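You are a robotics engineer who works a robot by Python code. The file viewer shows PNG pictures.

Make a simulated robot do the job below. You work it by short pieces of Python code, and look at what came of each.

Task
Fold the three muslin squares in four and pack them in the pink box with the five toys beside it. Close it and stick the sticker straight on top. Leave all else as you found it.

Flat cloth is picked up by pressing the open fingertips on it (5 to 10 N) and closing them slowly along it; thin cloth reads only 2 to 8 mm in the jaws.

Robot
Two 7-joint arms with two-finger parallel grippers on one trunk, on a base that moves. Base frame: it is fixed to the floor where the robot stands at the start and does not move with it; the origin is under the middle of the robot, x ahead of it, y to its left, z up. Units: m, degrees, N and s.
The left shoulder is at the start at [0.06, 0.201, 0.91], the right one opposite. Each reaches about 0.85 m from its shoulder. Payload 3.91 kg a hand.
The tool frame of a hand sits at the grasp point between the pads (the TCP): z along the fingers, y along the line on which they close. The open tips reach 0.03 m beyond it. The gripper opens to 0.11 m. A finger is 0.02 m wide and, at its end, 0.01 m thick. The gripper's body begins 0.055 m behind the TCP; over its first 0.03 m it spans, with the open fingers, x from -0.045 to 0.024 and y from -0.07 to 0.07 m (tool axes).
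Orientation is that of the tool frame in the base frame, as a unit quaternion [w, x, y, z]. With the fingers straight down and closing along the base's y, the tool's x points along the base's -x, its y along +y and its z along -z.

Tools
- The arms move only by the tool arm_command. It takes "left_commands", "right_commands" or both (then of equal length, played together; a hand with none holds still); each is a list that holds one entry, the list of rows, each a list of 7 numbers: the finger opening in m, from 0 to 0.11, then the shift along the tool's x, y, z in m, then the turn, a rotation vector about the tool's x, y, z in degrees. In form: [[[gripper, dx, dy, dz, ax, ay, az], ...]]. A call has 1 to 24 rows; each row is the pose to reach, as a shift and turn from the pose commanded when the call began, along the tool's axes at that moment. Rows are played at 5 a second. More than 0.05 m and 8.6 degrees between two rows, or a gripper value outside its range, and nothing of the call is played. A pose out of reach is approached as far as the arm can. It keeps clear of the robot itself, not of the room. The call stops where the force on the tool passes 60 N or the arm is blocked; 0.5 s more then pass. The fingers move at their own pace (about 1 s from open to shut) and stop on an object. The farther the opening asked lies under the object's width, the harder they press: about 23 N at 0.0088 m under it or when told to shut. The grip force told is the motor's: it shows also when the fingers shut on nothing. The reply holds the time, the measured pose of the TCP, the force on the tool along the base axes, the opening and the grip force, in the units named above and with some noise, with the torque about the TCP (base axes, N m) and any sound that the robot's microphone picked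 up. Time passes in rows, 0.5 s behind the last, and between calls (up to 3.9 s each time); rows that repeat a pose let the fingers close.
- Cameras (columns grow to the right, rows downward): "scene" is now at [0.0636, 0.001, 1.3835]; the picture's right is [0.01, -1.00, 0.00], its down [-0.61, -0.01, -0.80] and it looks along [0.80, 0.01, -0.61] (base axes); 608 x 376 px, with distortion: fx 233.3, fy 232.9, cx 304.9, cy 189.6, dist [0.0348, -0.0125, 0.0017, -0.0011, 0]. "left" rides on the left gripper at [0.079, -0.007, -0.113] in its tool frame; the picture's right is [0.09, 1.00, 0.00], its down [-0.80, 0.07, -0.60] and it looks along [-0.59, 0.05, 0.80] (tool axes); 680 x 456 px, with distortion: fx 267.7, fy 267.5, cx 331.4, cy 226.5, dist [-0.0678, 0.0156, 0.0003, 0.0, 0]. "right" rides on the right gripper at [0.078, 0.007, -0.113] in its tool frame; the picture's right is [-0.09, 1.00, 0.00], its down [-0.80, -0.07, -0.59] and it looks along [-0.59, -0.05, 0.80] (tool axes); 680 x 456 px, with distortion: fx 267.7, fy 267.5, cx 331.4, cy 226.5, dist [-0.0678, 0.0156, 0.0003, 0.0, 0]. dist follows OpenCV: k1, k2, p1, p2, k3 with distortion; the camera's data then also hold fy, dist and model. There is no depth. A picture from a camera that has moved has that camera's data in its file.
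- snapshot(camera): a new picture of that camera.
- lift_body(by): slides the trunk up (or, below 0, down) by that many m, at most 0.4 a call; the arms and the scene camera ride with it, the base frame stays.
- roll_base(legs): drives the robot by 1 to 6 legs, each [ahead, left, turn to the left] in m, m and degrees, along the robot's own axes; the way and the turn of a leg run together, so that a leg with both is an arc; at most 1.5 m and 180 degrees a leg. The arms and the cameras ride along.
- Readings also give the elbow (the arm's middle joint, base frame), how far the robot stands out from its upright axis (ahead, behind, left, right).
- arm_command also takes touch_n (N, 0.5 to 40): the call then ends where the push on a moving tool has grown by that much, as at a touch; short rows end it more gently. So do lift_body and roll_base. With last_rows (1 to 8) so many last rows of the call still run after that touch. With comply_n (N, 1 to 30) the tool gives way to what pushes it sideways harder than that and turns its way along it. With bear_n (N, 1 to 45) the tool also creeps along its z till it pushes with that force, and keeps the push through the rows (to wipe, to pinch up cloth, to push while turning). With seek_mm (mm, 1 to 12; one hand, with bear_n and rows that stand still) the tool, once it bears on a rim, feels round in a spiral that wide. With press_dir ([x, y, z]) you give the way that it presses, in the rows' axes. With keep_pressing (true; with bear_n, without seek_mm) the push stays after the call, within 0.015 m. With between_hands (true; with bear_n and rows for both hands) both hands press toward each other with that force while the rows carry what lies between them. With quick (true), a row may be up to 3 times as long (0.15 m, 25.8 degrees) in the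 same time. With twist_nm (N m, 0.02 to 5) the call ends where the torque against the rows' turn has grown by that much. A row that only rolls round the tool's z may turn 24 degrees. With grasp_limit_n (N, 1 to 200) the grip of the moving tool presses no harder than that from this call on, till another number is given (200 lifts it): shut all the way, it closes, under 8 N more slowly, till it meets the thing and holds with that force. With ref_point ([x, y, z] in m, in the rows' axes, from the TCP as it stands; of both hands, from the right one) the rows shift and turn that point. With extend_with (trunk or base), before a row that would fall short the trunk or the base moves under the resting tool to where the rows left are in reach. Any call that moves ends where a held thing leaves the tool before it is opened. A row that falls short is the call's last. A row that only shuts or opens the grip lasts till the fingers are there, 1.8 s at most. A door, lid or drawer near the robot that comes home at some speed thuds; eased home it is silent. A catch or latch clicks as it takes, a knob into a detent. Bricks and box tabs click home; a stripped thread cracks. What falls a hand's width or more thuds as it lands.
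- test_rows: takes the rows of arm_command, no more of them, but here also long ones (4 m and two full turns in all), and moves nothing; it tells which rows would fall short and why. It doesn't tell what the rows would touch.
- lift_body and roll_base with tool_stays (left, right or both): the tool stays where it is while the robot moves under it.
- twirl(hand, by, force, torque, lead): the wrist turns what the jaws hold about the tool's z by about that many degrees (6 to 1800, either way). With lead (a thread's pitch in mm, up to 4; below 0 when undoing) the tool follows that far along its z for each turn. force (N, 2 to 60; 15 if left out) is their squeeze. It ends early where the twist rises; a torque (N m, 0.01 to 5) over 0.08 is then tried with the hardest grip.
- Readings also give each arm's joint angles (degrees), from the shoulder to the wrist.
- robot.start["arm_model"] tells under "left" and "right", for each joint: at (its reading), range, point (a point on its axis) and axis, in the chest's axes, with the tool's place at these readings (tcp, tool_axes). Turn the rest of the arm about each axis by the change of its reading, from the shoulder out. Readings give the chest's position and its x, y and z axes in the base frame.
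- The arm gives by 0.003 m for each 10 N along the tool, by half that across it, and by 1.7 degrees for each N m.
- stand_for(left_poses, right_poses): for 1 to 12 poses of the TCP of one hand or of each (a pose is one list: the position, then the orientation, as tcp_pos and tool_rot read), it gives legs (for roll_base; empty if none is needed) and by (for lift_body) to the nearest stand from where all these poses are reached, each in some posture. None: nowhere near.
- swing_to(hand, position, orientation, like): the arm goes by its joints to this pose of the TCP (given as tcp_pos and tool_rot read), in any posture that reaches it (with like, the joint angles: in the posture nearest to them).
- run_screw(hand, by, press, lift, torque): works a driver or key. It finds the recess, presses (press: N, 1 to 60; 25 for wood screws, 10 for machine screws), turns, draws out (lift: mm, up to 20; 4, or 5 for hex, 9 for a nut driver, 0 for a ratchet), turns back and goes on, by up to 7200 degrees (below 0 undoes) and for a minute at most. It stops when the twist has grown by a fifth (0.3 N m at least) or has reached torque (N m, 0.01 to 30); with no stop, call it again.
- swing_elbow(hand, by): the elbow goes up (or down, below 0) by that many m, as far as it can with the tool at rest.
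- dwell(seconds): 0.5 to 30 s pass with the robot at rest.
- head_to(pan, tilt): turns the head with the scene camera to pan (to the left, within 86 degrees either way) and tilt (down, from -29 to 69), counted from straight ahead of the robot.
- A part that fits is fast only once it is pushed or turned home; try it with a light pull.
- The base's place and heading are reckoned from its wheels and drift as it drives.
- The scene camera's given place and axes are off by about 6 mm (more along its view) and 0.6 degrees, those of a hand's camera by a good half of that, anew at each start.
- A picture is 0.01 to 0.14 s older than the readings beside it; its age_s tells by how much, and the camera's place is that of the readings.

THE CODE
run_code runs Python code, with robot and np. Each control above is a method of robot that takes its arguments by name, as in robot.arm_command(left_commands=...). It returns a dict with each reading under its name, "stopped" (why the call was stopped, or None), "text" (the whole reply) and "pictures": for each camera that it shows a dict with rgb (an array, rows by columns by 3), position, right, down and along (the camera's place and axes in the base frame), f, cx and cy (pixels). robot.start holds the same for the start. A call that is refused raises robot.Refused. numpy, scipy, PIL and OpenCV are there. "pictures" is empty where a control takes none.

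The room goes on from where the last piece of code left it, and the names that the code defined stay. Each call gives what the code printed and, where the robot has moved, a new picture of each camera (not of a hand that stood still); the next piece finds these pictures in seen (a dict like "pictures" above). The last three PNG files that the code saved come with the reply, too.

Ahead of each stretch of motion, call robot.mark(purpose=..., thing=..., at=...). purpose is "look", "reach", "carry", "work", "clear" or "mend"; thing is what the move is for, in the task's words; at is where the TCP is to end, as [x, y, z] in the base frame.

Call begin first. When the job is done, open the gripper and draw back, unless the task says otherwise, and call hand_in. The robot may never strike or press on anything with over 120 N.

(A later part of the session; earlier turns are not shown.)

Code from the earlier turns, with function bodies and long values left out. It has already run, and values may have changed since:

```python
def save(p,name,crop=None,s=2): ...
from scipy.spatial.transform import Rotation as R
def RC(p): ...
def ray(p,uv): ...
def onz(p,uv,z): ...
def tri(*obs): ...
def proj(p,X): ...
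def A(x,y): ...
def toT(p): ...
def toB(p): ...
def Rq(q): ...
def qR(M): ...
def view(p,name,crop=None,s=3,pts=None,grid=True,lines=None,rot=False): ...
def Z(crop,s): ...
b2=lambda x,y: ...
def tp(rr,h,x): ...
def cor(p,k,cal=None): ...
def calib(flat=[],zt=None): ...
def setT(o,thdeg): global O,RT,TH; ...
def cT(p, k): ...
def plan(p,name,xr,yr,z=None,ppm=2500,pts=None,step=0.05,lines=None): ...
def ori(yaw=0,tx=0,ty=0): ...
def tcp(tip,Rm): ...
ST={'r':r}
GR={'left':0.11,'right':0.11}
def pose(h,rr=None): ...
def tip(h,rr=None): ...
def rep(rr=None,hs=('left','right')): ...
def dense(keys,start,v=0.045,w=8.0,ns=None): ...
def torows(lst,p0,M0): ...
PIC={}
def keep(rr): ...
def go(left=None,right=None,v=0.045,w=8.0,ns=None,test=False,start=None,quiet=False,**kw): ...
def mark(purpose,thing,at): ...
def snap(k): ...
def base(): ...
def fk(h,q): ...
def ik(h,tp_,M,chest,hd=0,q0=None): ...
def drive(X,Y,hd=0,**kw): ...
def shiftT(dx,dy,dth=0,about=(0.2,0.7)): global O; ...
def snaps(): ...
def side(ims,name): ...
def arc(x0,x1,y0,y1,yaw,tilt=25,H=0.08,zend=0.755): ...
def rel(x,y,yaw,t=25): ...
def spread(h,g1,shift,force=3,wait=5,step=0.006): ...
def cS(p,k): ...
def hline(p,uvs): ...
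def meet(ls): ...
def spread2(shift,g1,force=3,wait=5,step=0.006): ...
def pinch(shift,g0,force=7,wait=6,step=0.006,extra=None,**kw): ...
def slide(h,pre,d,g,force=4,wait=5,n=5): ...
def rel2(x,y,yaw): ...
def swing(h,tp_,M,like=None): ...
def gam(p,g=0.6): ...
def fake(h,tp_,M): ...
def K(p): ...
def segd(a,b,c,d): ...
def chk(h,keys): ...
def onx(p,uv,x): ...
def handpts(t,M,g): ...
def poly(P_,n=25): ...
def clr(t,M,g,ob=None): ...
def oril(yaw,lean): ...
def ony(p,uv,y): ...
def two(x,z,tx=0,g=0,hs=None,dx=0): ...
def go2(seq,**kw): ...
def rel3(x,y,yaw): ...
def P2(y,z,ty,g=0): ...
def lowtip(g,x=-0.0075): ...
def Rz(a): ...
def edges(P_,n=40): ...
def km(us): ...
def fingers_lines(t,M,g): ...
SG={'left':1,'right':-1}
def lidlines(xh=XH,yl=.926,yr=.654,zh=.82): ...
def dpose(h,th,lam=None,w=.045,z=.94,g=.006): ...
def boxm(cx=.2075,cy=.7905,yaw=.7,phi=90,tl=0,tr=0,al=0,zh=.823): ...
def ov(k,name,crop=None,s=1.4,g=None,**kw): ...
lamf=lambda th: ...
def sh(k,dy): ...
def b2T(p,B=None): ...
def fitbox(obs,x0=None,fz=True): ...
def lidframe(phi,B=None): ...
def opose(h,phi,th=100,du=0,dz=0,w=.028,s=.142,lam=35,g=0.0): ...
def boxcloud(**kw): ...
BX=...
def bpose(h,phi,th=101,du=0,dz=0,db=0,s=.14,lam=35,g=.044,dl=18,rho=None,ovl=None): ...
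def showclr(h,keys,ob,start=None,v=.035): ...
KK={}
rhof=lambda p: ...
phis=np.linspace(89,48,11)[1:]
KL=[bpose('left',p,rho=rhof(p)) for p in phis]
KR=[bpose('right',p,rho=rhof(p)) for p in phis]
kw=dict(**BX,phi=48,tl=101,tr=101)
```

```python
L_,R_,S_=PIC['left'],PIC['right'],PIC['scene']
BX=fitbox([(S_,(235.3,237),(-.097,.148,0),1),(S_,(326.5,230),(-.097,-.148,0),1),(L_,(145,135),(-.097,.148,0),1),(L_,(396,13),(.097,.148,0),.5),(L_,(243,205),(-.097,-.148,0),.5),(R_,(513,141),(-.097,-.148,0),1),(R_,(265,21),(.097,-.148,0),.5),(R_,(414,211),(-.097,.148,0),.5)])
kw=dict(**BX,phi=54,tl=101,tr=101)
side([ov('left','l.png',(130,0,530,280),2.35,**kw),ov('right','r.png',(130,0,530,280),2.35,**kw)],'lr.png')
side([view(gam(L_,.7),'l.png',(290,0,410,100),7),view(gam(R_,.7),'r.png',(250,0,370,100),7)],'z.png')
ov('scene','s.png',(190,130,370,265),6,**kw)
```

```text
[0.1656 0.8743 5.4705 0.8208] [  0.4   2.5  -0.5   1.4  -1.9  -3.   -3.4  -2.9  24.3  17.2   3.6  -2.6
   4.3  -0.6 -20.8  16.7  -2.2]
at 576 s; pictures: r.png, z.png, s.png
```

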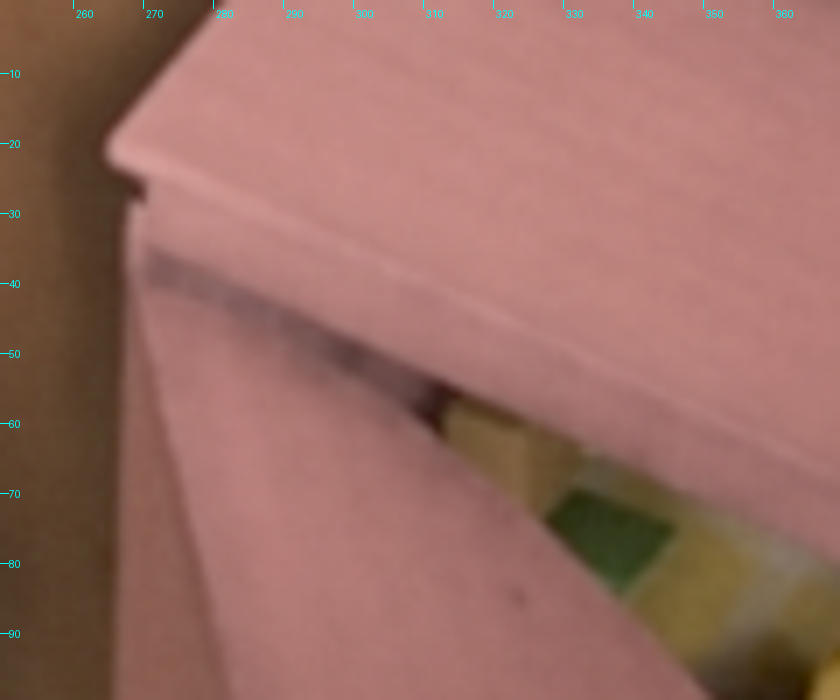

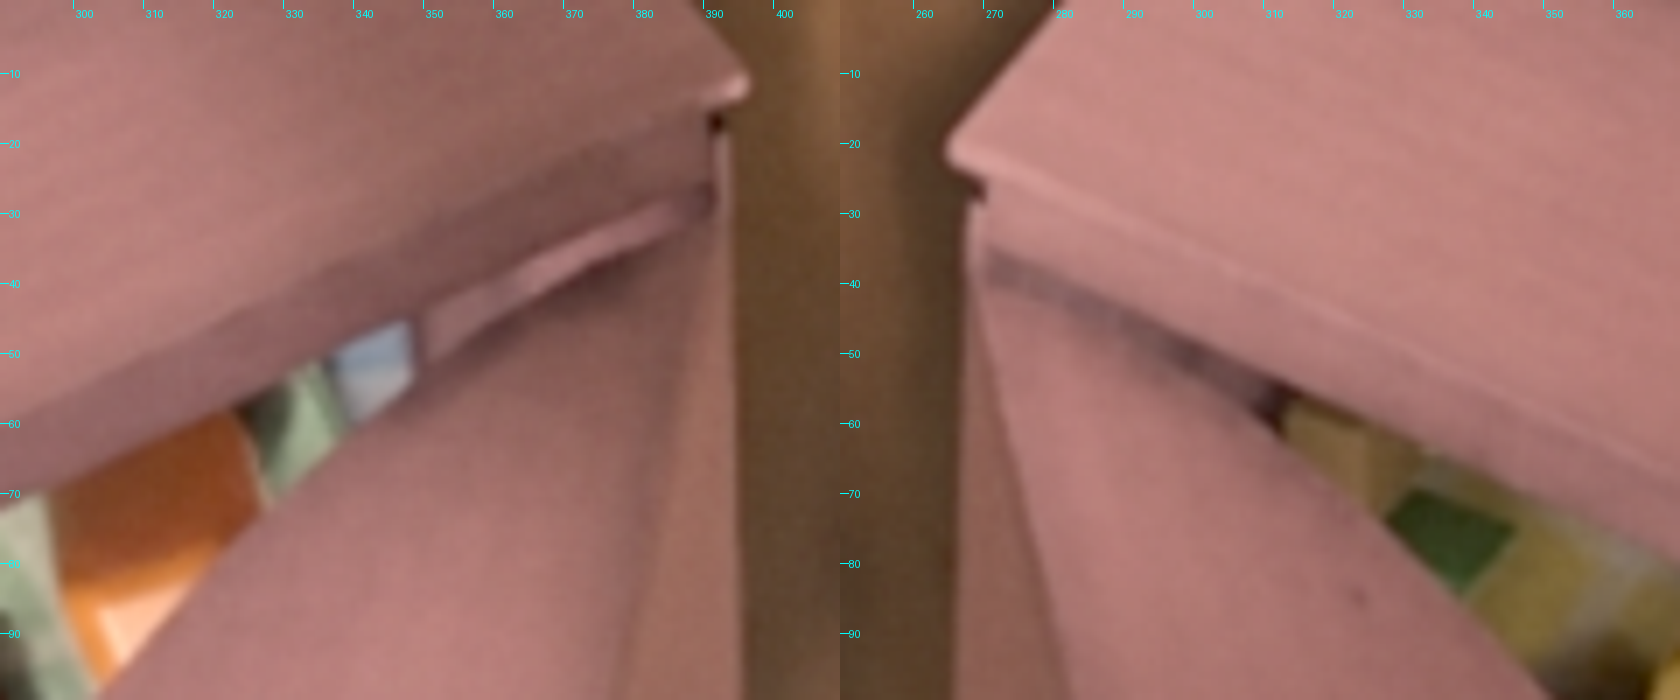

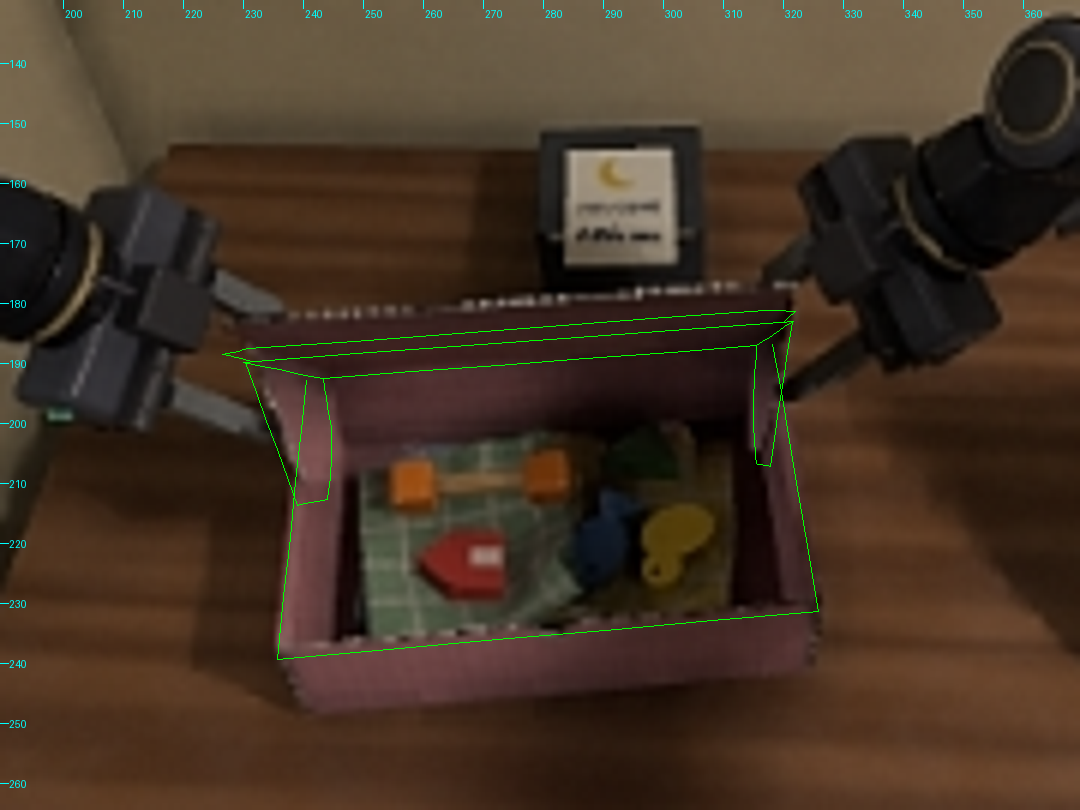

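```python
BX=fitbox([(S_,(235.3,237),(-.097,.148,0),1),(S_,(326.5,230),(-.097,-.148,0),1),(L_,(145,135),(-.097,.148,0),1),(L_,(396,13),(.097,.148,0),.5),(R_,(513,141),(-.097,-.148,0),1),(R_,(265,21),(.097,-.148,0),.5)])
BX['zh']=.8245
H,es,en,ey=lidframe(0)
for h in SG:
    M=pose(h)[1]; F=tip(h)+SG[h]*M[:,1]*.022-.01*M[:,0]; d=F-H
    print(h,'far corner: s',np.hypot(d@es,d[2]).round(4),'phi',np.degrees(np.arctan2(d[2],d@es)).round(1),'u',(SG[h]*(d@ey)-.1368).round(4))
phis=np.array([53,49,45,41,37,33,29,25.])
def seq(h): return [bpose(h,p,s=.127,rho=min(23,rhof(p-5)),dl=float(np.interp(p,[25,43],[32,18])),ovl=float(np.interp(p,[25,43],[.021,.0185]))) for p in phis]
KL,KR=seq('left'),seq('right')
print(KL[0][0],tip('left'),KR[0][0],tip('right'))
for k in(KL[-1],KR[-1]): print(clr(*k,boxcloud(phi=25,tl=91,tr=91)))
chk('left',KL[-1:]); chk('right',KR[-1:])
```

```text
[0.1681 0.8745 5.576  0.8249] [ 0.3  1.2 -0.5  0.   1.  -0.1 -0.5 -2.2  0.6 -0.4  1.1  0.3  1.9]
left far corner: s 0.1262 phi 56.9 u -0.0228
right far corner: s 0.1273 phi 56.7 u -0.0196
[0.1611 1.0074 0.9145] [0.1678 1.0037 0.9177] [0.187  0.7429 0.9145] [0.1919 0.7446 0.9185]
({'dust': 0.002, 'lid': 0.002, 'wall': 0.032, 'card': 0.478, 'cab': 0.365}, 0.854, 0.197)
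({'dust': 0.002, 'lid': 0.002, 'wall': 0.032, 'card': 0.091, 'cab': 0.243}, 0.854, 0.24)
[0.126 1.005 0.869] [  19.   34.    2.  101.   13.   43. -150.] err 0.0 elb [-0.11  1.14  1.3 ] card-forearm 0.624
[0.152 0.738 0.869] [  -5.   46.    2.   94.   12.   41. -137.] err 0.0 elb [-0.05  0.52  1.29] card-forearm 0.138
at 576 s; pictures: none, as the robot has not moved
```

```python
KL=[(k[0]+[0,-.0025,0],k[1],k[2]) for k in KL]
mark('work','box lid',tcp(*KL[-1][:2]))
rr=go(left=KL,right=KR)
snaps()
kw=dict(**BX,phi=25,tl=91,tr=91)
side([ov('left','l.png',(130,0,580,280),2.1,**kw),ov('right','r.png',(80,0,530,280),2.1,**kw)],'lr.png')
ov('scene','s.png',(190,140,370,275),6,**kw)
```

```text
left tip [0.1261 1.0038 0.8681] z [ 0.09 -0.47 -0.88] y [ 0.83 -0.45  0.33] F [0.3 3.1 0.6] w 0.0442 gf 0.8 elb [-0.14  1.23  1.24] q [  48   42   43  102  -26   45 -119]
right tip [0.1521 0.7373 0.8685] z [-0.01  0.49 -0.87] y [-0.73 -0.6  -0.33] F [ 0.9 -1.6  1.9] w 0.0434 gf 0.7 elb [-0.04  0.44  1.24] q [  16   50   32   94  -23   42 -111]
t 578.1 stopped None ["left joints allow a turn about the tool's z of: [80.0, -360.0]", "right joints allow a turn about the tool's z of: [340.0, -90.0]"]
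at 578 s; pictures: scene, right, left, r.png, lr.png, s.png
```

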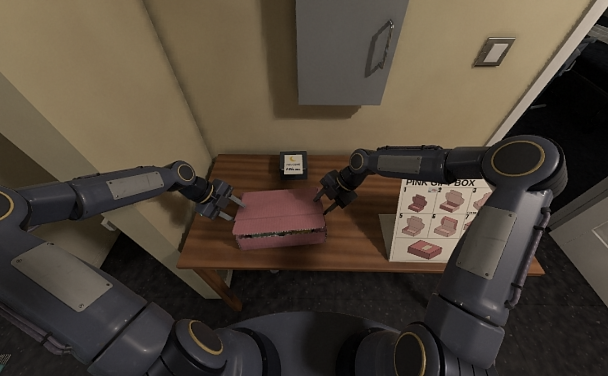

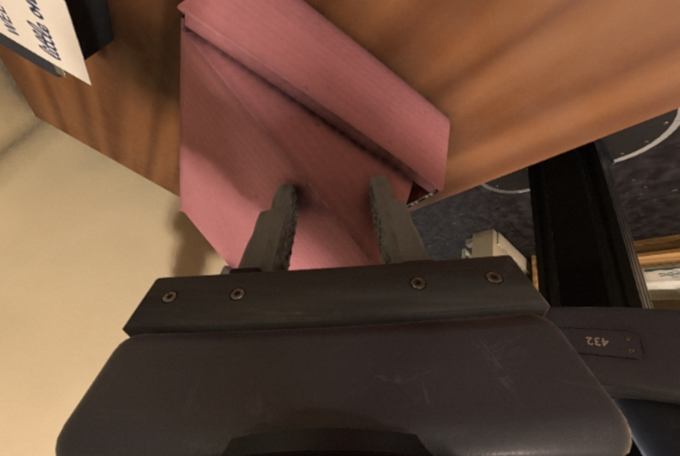

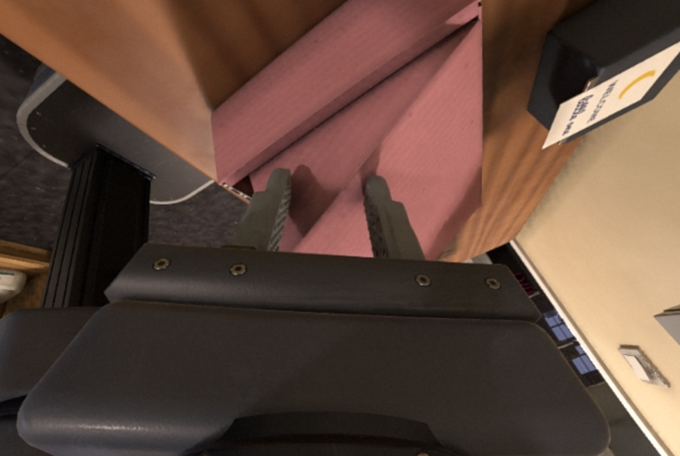

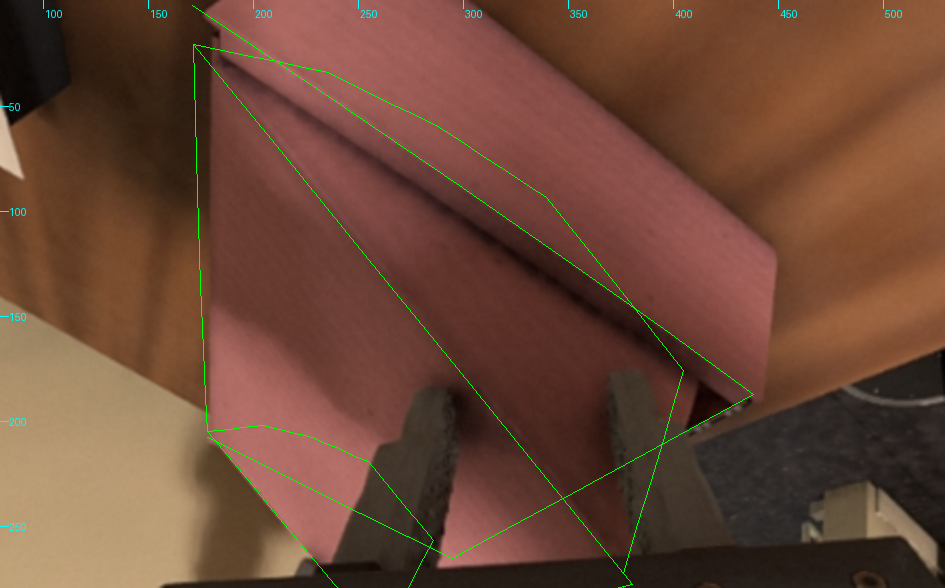

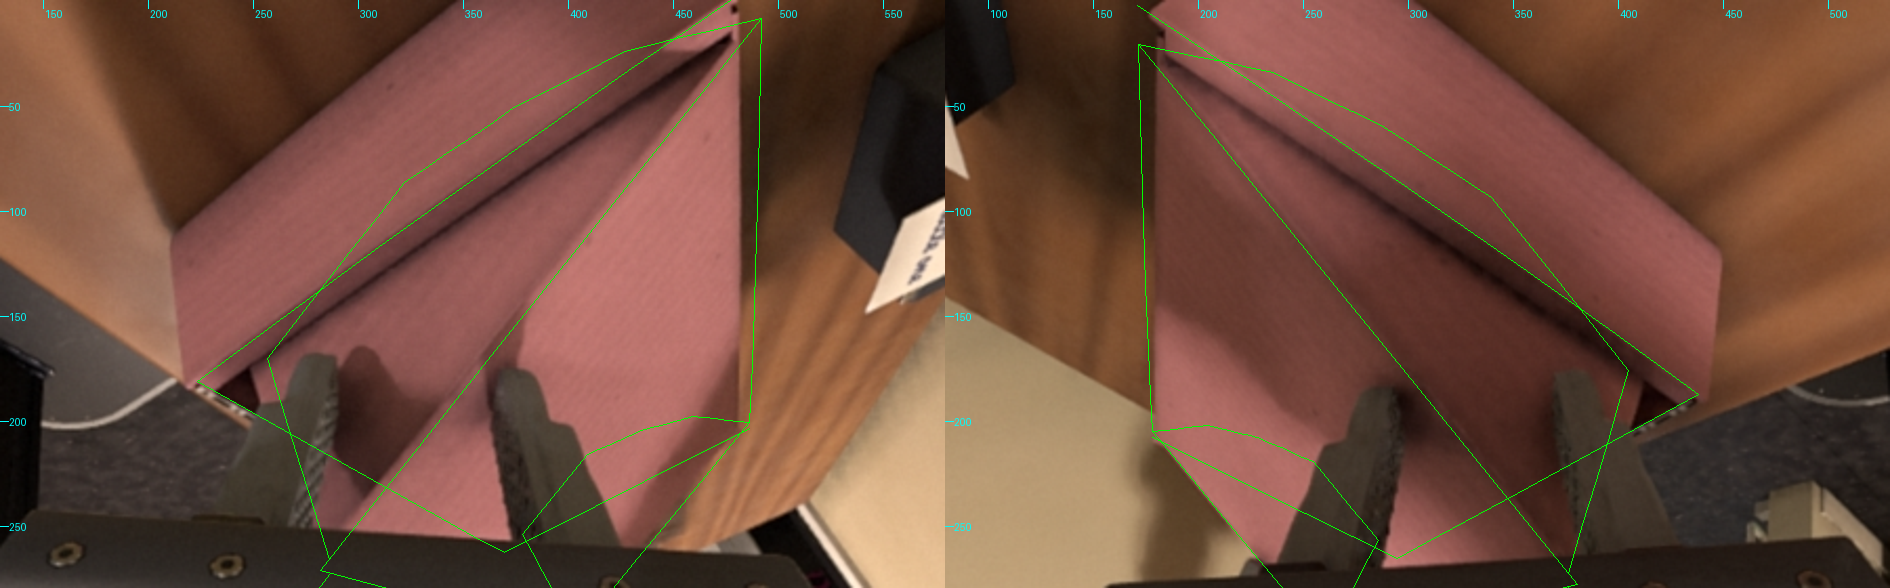

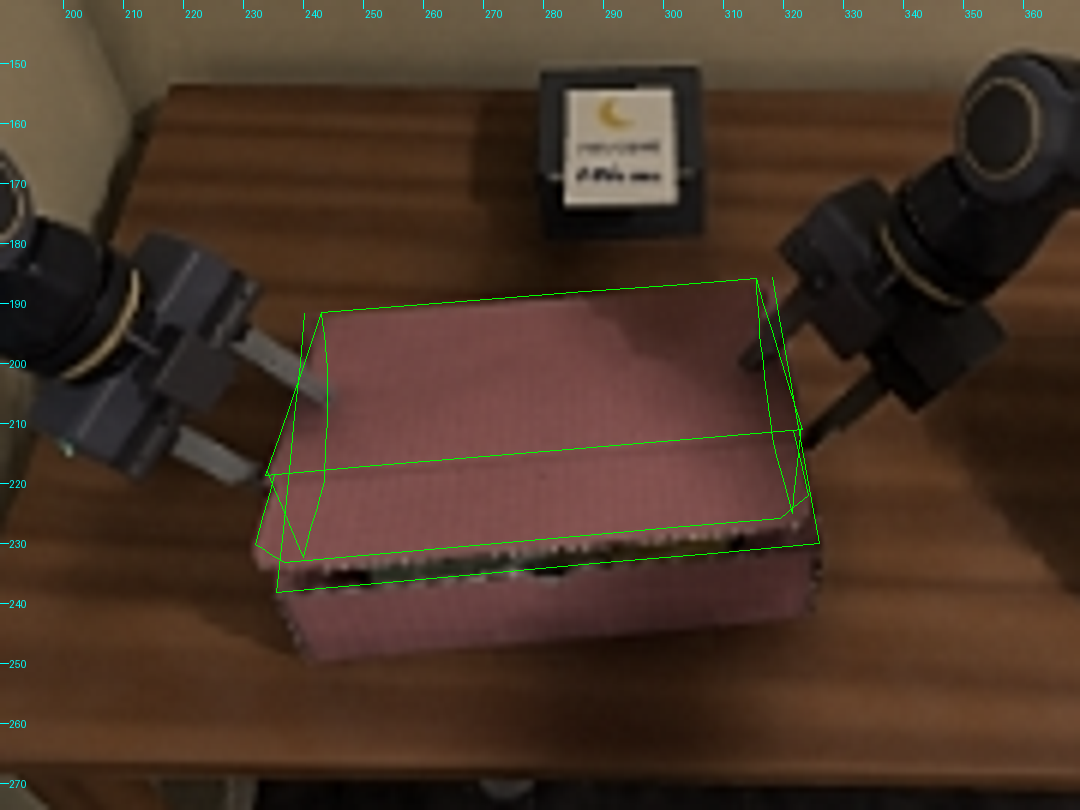

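```python
L_,R_,S_=PIC['left'],PIC['right'],PIC['scene']
BX=fitbox([(S_,(235.3,238.3),(-.097,.148,0),.7),(S_,(326.6,231.3),(-.097,-.148,0),.7),(L_,(218,184),(-.097,.148,0),1),(R_,(443,189),(-.097,-.148,0),1),(R_,(177,8),(.097,-.148,0),.5),(R_,(449,122),(-.097,-.148,-.083),.5),(L_,(210,113),(-.097,.148,-.083),.5)])
BX['zh']=.8245
LL_=.188
def fpose(phi,al,lam=15,r0=.071,g=.06,off=0,yl=0,ty=0):
    "fingertip on the tuck flap's outer face"
    H,es,en,ey=lidframe(phi); a=np.radians(al); ef=es*np.cos(a)+en*np.sin(a); nf=-es*np.sin(a)+en*np.cos(a)
    M=Rz(BX['yaw'])@ori(0,lam,ty); be=al-phi
    C=H+es*LL_-nf*(.002+off)+ey*yl
    if be<=lam: t=C+ef*r0-.01*M[:,0]
    else: t=C+ef*(r0-.02)+.01*M[:,0]
    return (t,M,g)
PATH=[(25,0),(15,8),(2,14),(2,35),(3,55),(6,70),(12,84),(19,94),(27,101),(27,109),(20,106),(14,102)]
for bx,cz in[(-.347,1.06),(-.347,.98),(-.40,1.06),(-.40,.98)]:
    print(bx,cz); q=np.array([-10,50,0,100,-30,40,30.])
    for ph,al in PATH[::2]:
        t,M,g=fpose(ph,al,lam=float(np.interp(al-ph,[0,85],[5,15]))); q[2]=0
        q,e,p=ik('right',t,M,[bx,.782,cz],-.4,q); print('  ',ph,al,t.round(3),q.round(),round(e,1),p[3].round(2))
    t=b2T([.097+.012,0,.803]); q,e,p=ik('left',t,Rz(BX['yaw'])@ori(0,5),[bx,.782,cz],-.4,[0,60,0,50,0,70,0]); print('  L',t.round(3),q.round(),round(e,1),p[3].round(2))
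print(ST['r']['stands out'],ST['r']['chest position'])
```

```text
[0.1637 0.8748 5.73   0.8237] [ 0.1  1.  -0.4 -0.   0.2 -0.1 -0.9  0.4  1.  -0.1  0.7 -1.7  0.1  0.4
  0.7]
-0.347 1.06
   25 0 [0.036 0.862 0.937] [-44.  43.   1.  98. -23.  52.  54.] 0.0 [-0.12  0.64  1.35]
   2 14 [0.012 0.86  0.821] [-44.  55.  -1. 106. -35.  33.  68.] 0.0 [-0.09  0.69  1.31]
   3 55 [0.03  0.861 0.793] [-43.  59.  -1. 106. -49.  28.  81.] 0.0 [-0.08  0.71  1.29]
   12 84 [0.049 0.863 0.813] [-42.  57.  -0. 105. -50.  30.  80.] 0.0 [-0.08  0.7   1.3 ]
   27 101 [0.067 0.865 0.859] [-42.  52.   0. 102. -42.  36.  70.] 0.0 [-0.09  0.68  1.32]
   20 106 [0.068 0.865 0.835] [-42.  55.  -0. 102. -47.  32.  76.] 0.0 [-0.08  0.69  1.31]
  L [0.272 0.886 0.803] [ -9.  65.  -1.  65. -26.  51.  31.] 0.0 [0.01 0.98 1.21]
-0.347 0.98
   25 0 [0.036 0.862 0.937] [-46.  37.   1.  91. -19.  65.  51.] 0.0 [-0.15  0.62  1.29]
   2 14 [0.012 0.86  0.821] [-46.  44.  -0. 105. -26.  44.  60.] 0.0 [-0.13  0.66  1.27]
   3 55 [0.03  0.861 0.793] [-46.  48.  -0. 106. -36.  37.  68.] 0.0 [-0.11  0.67  1.25]
   12 84 [0.049 0.863 0.813] [-45.  47.  -0. 104. -37.  39.  67.] 0.0 [-0.12  0.66  1.26]
   27 101 [0.067 0.865 0.859] [-45.  43.   0.  99. -32.  47.  61.] 0.0 [-0.13  0.65  1.27]
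   20 106 [0.068 0.865 0.835] [-45.  45.  -0. 101. -36.  42.  65.] 0.0 [-0.12  0.66  1.26]
  L [0.272 0.886 0.803] [-12.  57.  -1.  64. -24.  60.  29.] 0.0 [-0.01  0.99  1.17]
-0.4 1.06
   25 0 [0.036 0.862 0.937] [-40.  47.   1.  88. -23.  56.  48.] 0.0 [-0.15  0.65  1.33]
   2 14 [0.012 0.86  0.821] [-39.  58.  -0.  97. -32.  37.  59.] 0.0 [-0.12  0.68  1.29]
   3 55 [0.03  0.861 0.793] [-38.  62.  -1.  97. -43.  31.  69.] 0.0 [-0.11  0.7   1.27]
   12 84 [0.049 0.863 0.813] [-37.  60.  -0.  96. -45.  33.  69.] 0.0 [-0.11  0.69  1.28]
   27 101 [0.067 0.865 0.859] [-38.  56.   0.  92. -38.  39.  61.] 0.0 [-0.12  0.67  1.3 ]
   20 106 [0.068 0.865 0.835] [-37.  58.  -0.  93. -43.  36.  65.] 0.0 [-0.11  0.68  1.29]
  L [0.272 0.886 0.803] [ -8.  74.  -1.  45. -23.  61.  24.] 0.0 [-0.02  0.97  1.17]
-0.4 0.98
   25 0 [0.036 0.862 0.937] [-42.  42.   1.  81. -20.  68.  45.] 0.0 [-0.18  0.63  1.27]
   2 14 [0.012 0.86  0.821] [-41.  48.  -0.  96. -26.  47.  53.] 0.0 [-0.15  0.66  1.25]
   3 55 [0.03  0.861 0.793] [-41.  51.  -0.  97. -34.  40.  60.] 0.0 [-0.14  0.67  1.24]
   12 84 [0.049 0.863 0.813] [-40.  50.  -0.  95. -35.  42.  59.] 0.0 [-0.14  0.66  1.24]
   27 101 [0.067 0.865 0.859] [-40.  47.   0.  89. -31.  49.  53.] 0.0 [-0.15  0.65  1.25]
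   20 106 [0.068 0.865 0.835] [-40.  49.  -0.  91. -34.  45.  57.] 0.0 [-0.15  0.66  1.24]
  L [0.272 0.886 0.803] [-11.  67.  -1.  44. -22.  69.  24.] 0.0 [-0.03  0.97  1.12]
[0.58, 0.29, 0.52, 0.42] [0.8421, 0.8239, 1.0609]
at 578 s; pictures: none, as the robot has not moved
```

```python
t0=tip('right'); M0=pose('right')[1]
p=fpose(25,0,lam=5,off=.016)
KR=[(t0-M0[:,2]*.035,M0,.046),(np.array([.10,.76,.96]),oril(72,18),.055),(np.array([p[0][0]+.004,.84,.965]),oril(25,8),.06),p,fpose(25,0,lam=5),fpose(21,6,lam=5),fpose(17,9,lam=5)]
ob=boxcloud(phi=25,tl=91,tr=91); ob['lefth']=handpts(tip('left'),pose('left')[1],.044)
showclr('right',KR[:4],ob)
mark('reach','front flap of the box lid',tcp(*KR[-1][:2]))
D=go(right=KR,v=[.02,.04,.04,.03,.012,.012,.012],test=True)
```

```text
right 18 rows
   dust [22, 22, 22, 28, 34, 41, 50, 59, 58, 59, 61, 69, 81, 94, 105, 110, 114, 116]
   lid [20, 21, 22, 26, 29, 29, 30, 31, 31, 30, 28, 27, 27, 27, 27, 26, 22, 18]
   wall [67, 79, 90, 100, 109, 117, 123, 129, 133, 135, 137, 137, 137, 139, 140, 139, 134, 128]
   card [69, 59, 60, 73, 89, 101, 115, 133, 154, 181, 202, 223, 246, 270, 288, 299, 304, 306]
   cab [236, 244, 250, 257, 268, 280, 292, 295, 300, 308, 320, 333, 346, 358, 367, 373, 380, 386]
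   lefth [232, 235, 237, 235, 232, 230, 226, 223, 215, 205, 192, 176, 159, 142, 127, 115, 103, 92]
   Ymax [750, 749, 750, 750, 751, 752, 762, 780, 797, 817, 839, 862, 886, 906, 921, 930, 937, 941]
26 rows: every row is in reach
at 578 s; pictures: scene
```

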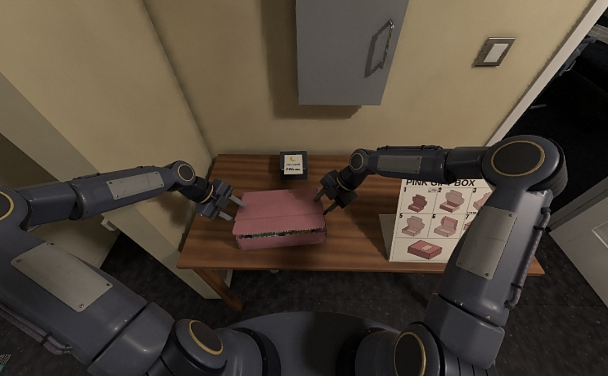

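```python
rr=go(right=KR[:4],v=[.02,.04,.04,.03]); rep(rr,['left'])
snaps()
kw=dict(**BX,phi=25,tl=91,tr=91)
side([ov('left','l.png',(130,0,580,280),2.1,**kw),ov('right','r.png',(0,0,680,300),1.4,**kw)],'lr.png')
ov('scene','s.png',(190,140,370,275),6,**kw)
```

```text
right tip [0.0429 0.8633 0.9511] z [ 0.09  0.01 -1.  ] y [-0.1  1.   0. ] F [-0.3  0.5 -0.1] w 0.06 gf 0.0 elb [-0.15  0.66  1.36] q [-50  42  -8  96 -15  53  48]
t 582.3 stopped None ["right joints allow a turn about the tool's z of: [180.0, -250.0]"]
left tip [0.126  1.0036 0.868 ] z [ 0.09 -0.48 -0.87] y [ 0.83 -0.45  0.34] F [ 0.7 -0.9  1.6] w 0.0442 gf 0.9 elb [-0.14  1.23  1.24] q [  48   42   43  102  -25   45 -119]
t 582.3 stopped None ["right joints allow a turn about the tool's z of: [180.0, -250.0]"]
at 582 s; pictures: scene, right, r.png, lr.png, s.png
```

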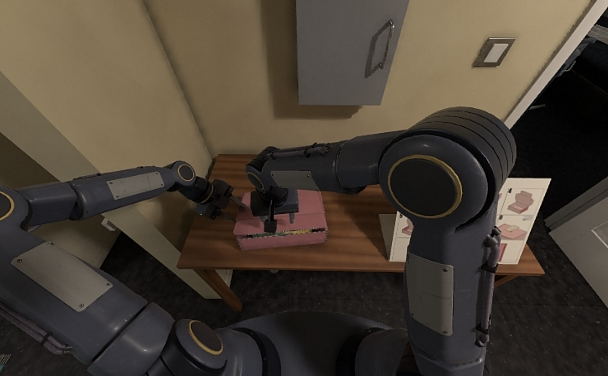

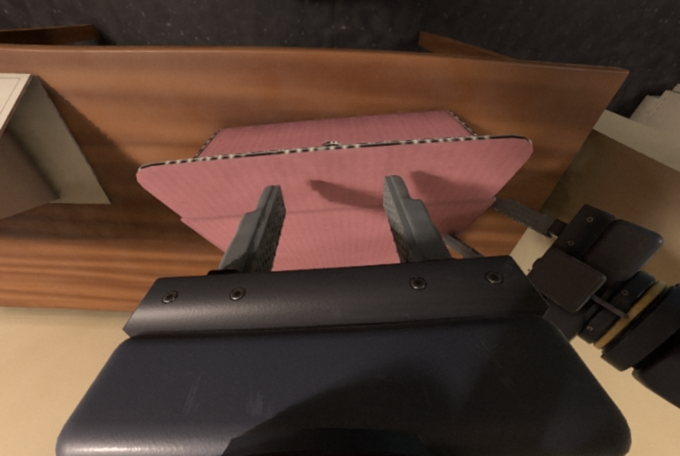

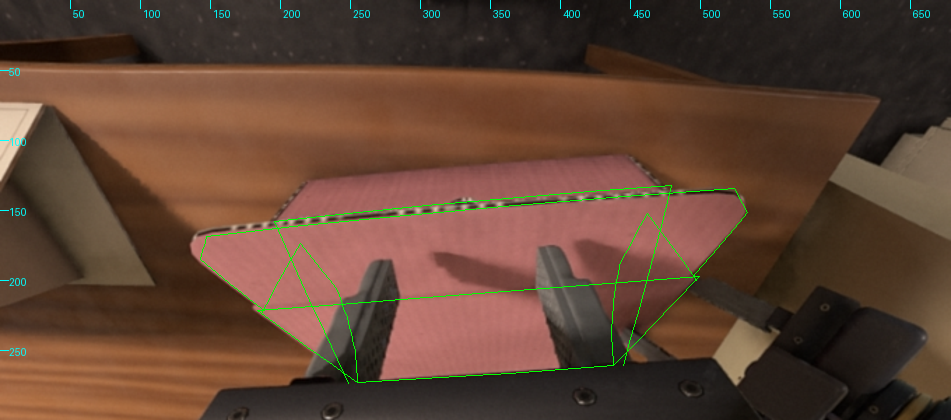

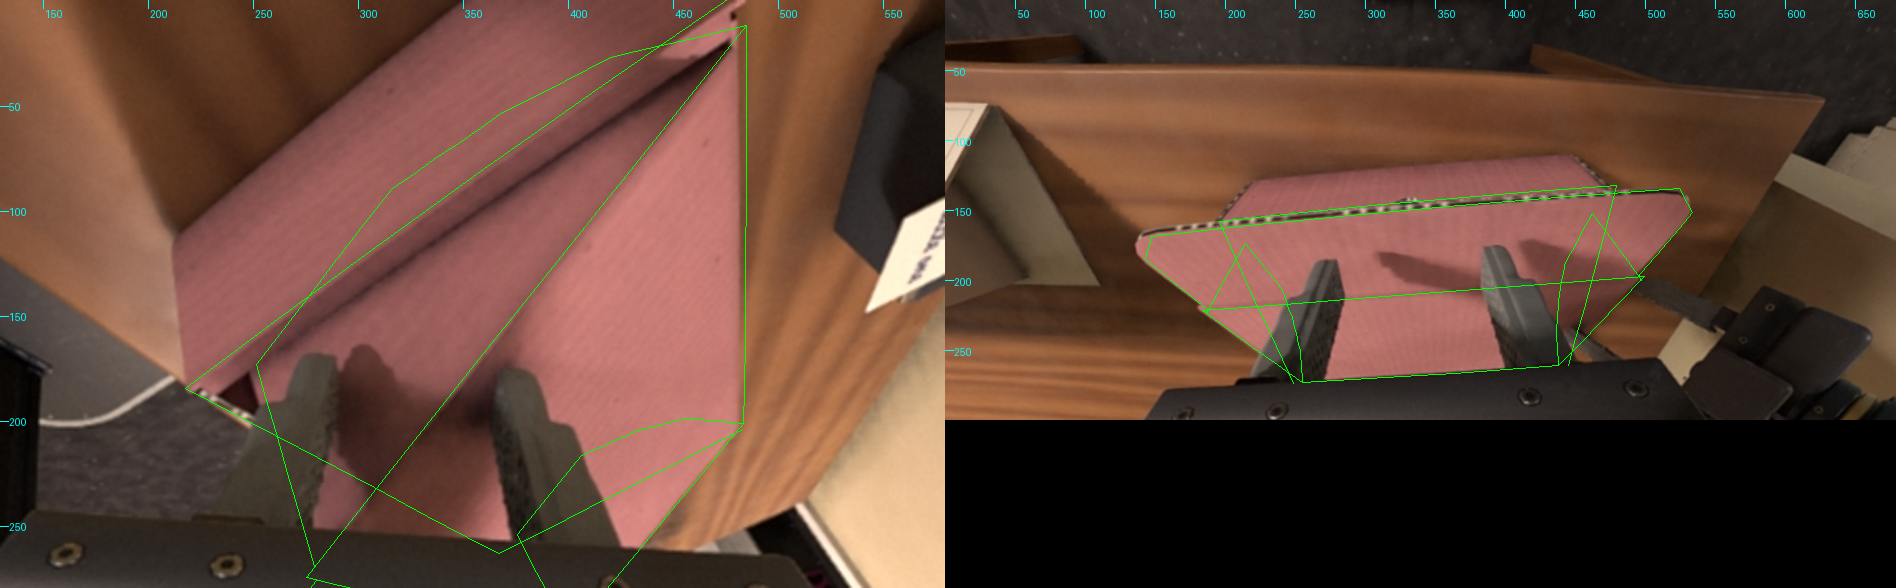

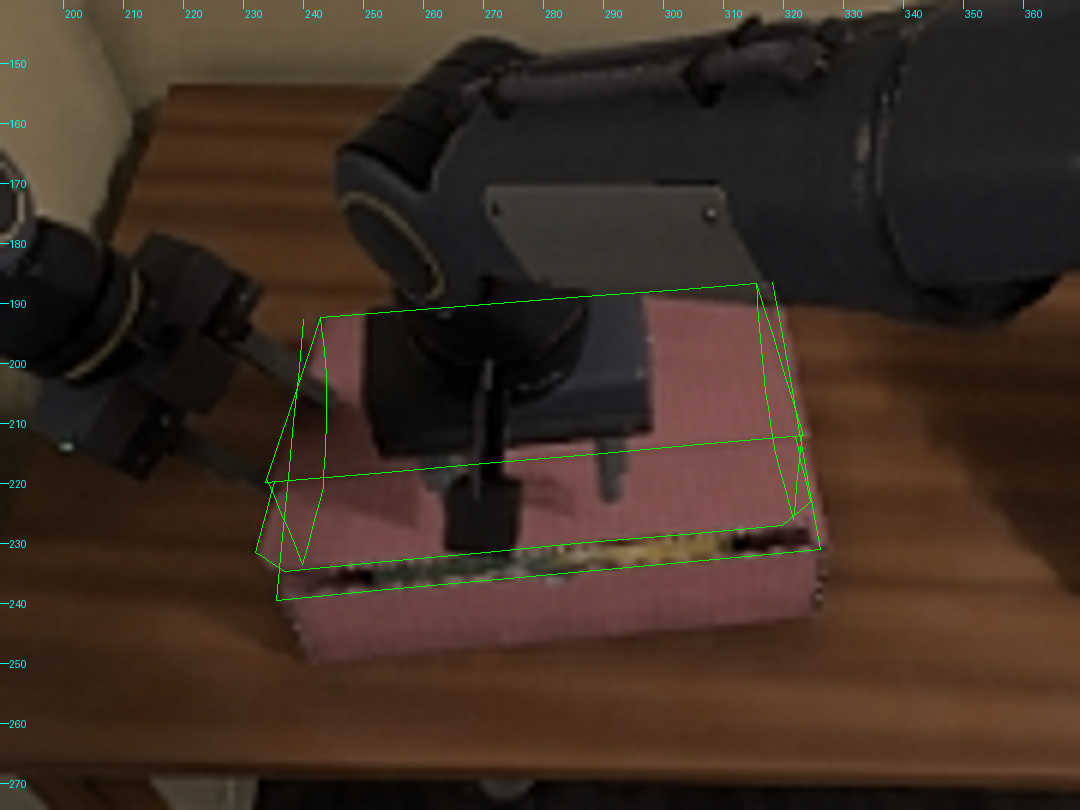

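```python
BX['cy']=.8735
mark('work','front flap of the box lid',tcp(*fpose(2,12,lam=5)[:2]))
rr=go(right=[fpose(25,0,lam=5),fpose(21,5,lam=5),fpose(17,7,lam=5)],v=.015)
t0=tip('left'); M0=pose('left')[1]; MB=Rz(BX['yaw'])@ori(0,2)
KL=[(t0-M0[:,2]*.025,M0,.046),(b2T([.05,.09,.90]),oril(-62,18),.06),(b2T([.115,.02,.87]),oril(-12,5),.08),(b2T([.118,0,.812]),MB,.08),(b2T([.108,0,.803]),MB,.08)]
KR=[fpose(14,8,lam=5),fpose(8,10,lam=5),fpose(3,11,lam=5),fpose(2,12,lam=5),fpose(2,12,lam=5)]
ob=boxcloud(phi=17,tl=91,tr=91); ob['righth']=handpts(*KR[0])
showclr('left',KL,ob)
D=go(left=KL,right=KR,v=[.02,.04,.04,.025,.01],test=True)
```

```text
right tip [0.021  0.8597 0.8946] z [ 0.09  0.01 -1.  ] y [-0.1  1.   0. ] F [0.6 0.3 0.5] w 0.06 gf 0.2 elb [-0.14  0.68  1.35] q [-51  46  -9 103 -16  42  51]
t 583.8 stopped None ["right joints allow a turn about the tool's z of: [180.0, -260.0]"]
left 20 rows
   dust [25, 24, 26, 31, 29, 33, 43, 56, 71, 77, 77, 78, 80, 81, 83, 83, 82, 80, 80, 79]
   lid [20, 19, 19, 21, 24, 28, 34, 39, 43, 46, 49, 50, 50, 48, 46, 41, 28, 8, 11, 2]
   wall [55, 57, 59, 61, 64, 70, 78, 77, 74, 72, 70, 67, 63, 60, 54, 45, 30, 9, 11, 1]
   card [488, 489, 489, 489, 487, 472, 453, 434, 418, 402, 387, 372, 361, 352, 348, 341, 329, 321, 318, 315]
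   cab [368, 361, 349, 335, 319, 303, 289, 276, 265, 257, 247, 237, 224, 208, 193, 178, 171, 168, 167, 177]
   righth [97, 94, 86, 74, 60, 53, 58, 71, 78, 78, 84, 98, 100, 100, 105, 110, 113, 117, 122, 112]
   Ymax [1188, 1182, 1175, 1166, 1155, 1146, 1135, 1122, 1109, 1092, 1072, 1050, 1031, 1017, 1003, 988, 977, 965, 964, 963]
22 rows: every row is in reach
at 584 s; pictures: scene, right
```

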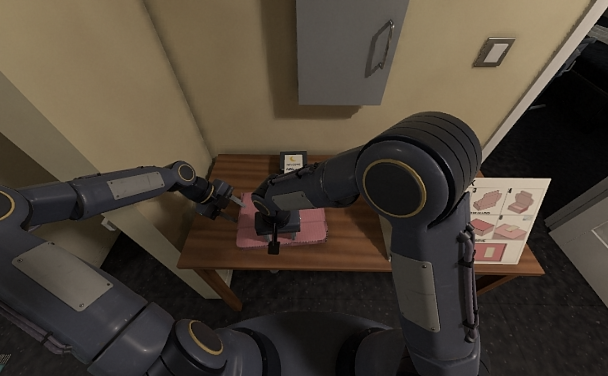

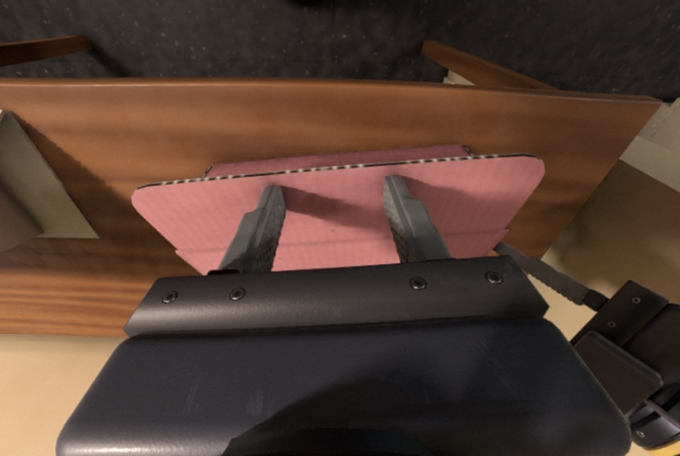

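```python
mark('work','front flap of the box lid',tcp(*KR[-1][:2]))
rr=go(left=KL,right=KR,v=[.02,.04,.04,.025,.01])
snaps()
kw=dict(**BX,phi=2,tl=91,tr=91,al=12)
side([ov('left','l.png',(0,0,680,300),1.4,**kw),ov('right','r.png',(0,0,680,300),1.4,**kw)],'lr.png')
```

```text
left tip [0.2712 0.8835 0.8029] z [ 0.03  0.   -1.  ] y [-0.1  1.   0. ] F [0.2 0.1 0.2] w 0.0797 gf 0.3 elb [0.02 0.97 1.21] q [-11  66  -4  62 -20  55  27]
right tip [0.0119 0.857  0.8238] z [ 0.09  0.   -1.  ] y [-0.1  1.  -0. ] F [-0.3  0.6  1.7] w 0.0602 gf 0.2 elb [-0.12  0.72  1.32] q [-51  55 -11 106 -18  31  53]
t 588.7 stopped None ["left joints allow a turn about the tool's z of: [210.0, -160.0]", "right joints allow a turn about the tool's z of: [180.0, -260.0]"]
at 589 s; pictures: scene, right, left, l.png, r.png, lr.png
```

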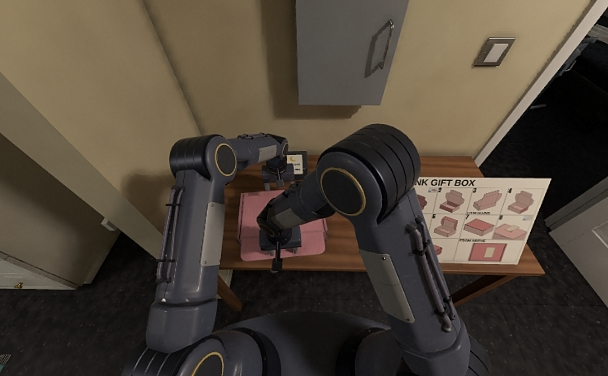

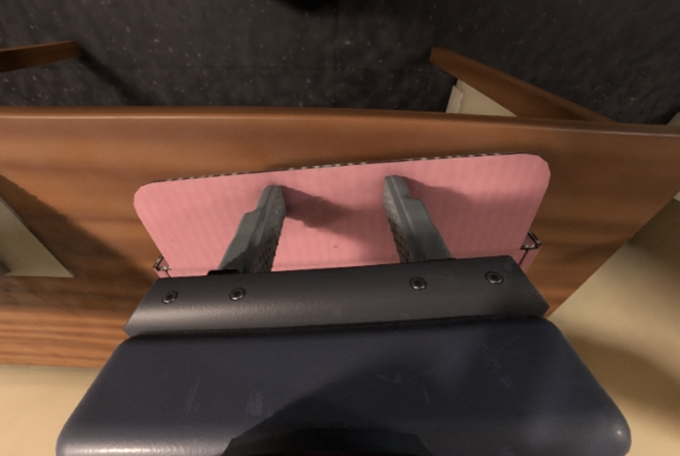

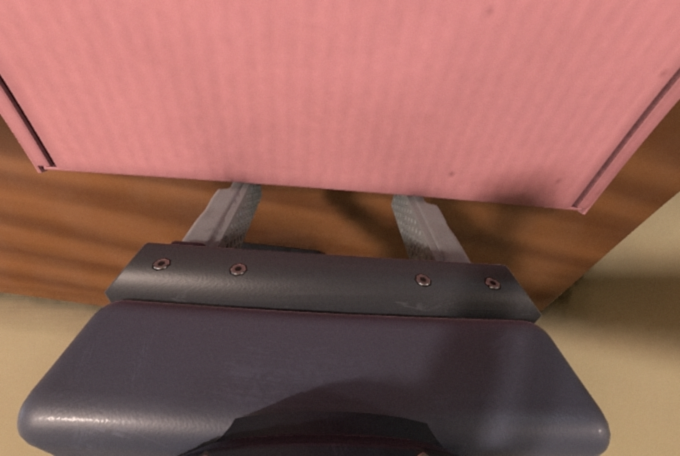

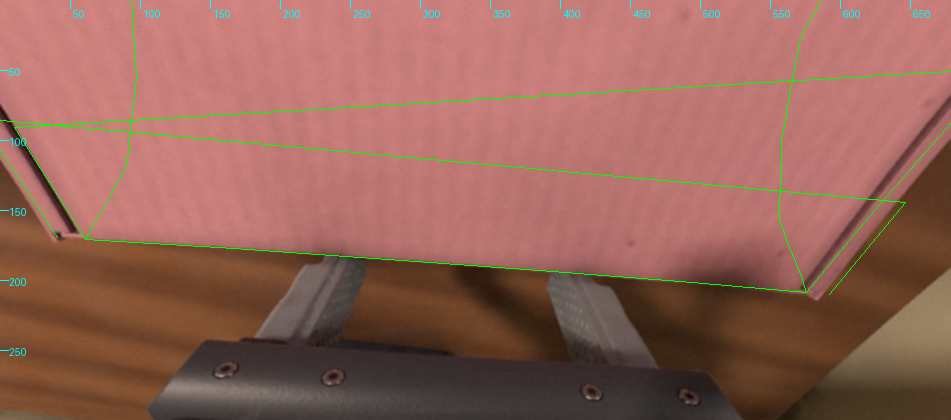

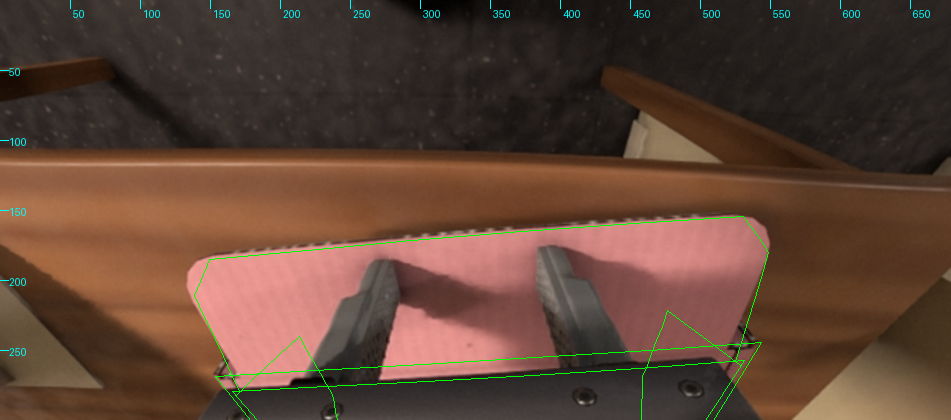

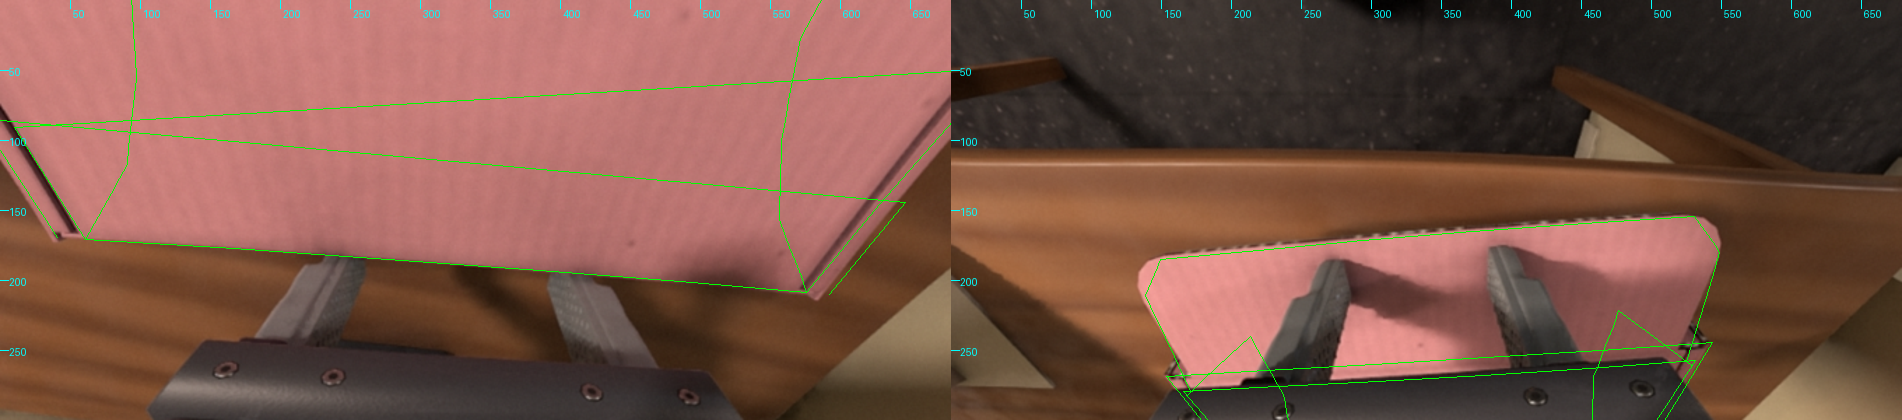

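```python
lamt=lambda be:float(np.interp(be,[10,85],[5,16]))
def fp(ph,al,**k): return fpose(ph,al,lam=lamt(al-ph),**k)
K3=[fp(*x) for x in[(1.5,20),(1.5,28),(2,36),(2.5,44),(3,52),(4,60),(6,67)]]
mark('work','front flap of the box lid',tcp(*K3[-1][:2]))
rr=go(right=K3,touch_n=16); rep(rr,['left'])
snaps()
kw=dict(**BX,phi=6,tl=91,tr=91,al=67)
side([ov('left','l.png',(0,0,680,300),1.4,**kw),ov('right','r.png',(0,0,680,300),1.4,**kw)],'lr.png')
ov('scene','s.png',(190,140,370,275),6,**kw)
```

```text
right tip [0.0323 0.8606 0.797 ] z [ 0.2   0.02 -0.98] y [-0.1   0.99 -0.  ] F [-10.6   0.    1.2] w 0.06 gf 0.0 elb [-0.12  0.75  1.3 ] q [-56  60 -16 107 -20  21  57]
t 590.8 stopped None ["right joints allow a turn about the tool's z of: [190.0, -270.0]"]
left tip [0.2746 0.8845 0.8036] z [ 0.04  0.   -1.  ] y [-0.1  1.  -0. ] F [ 9.9  0.4 -0.1] w 0.0799 gf 0.6 elb [0.02 0.97 1.21] q [-11  66  -4  61 -20  55  27]
t 590.8 stopped None ["right joints allow a turn about the tool's z of: [190.0, -270.0]"]
at 591 s; pictures: scene, right, r.png, lr.png, s.png
```

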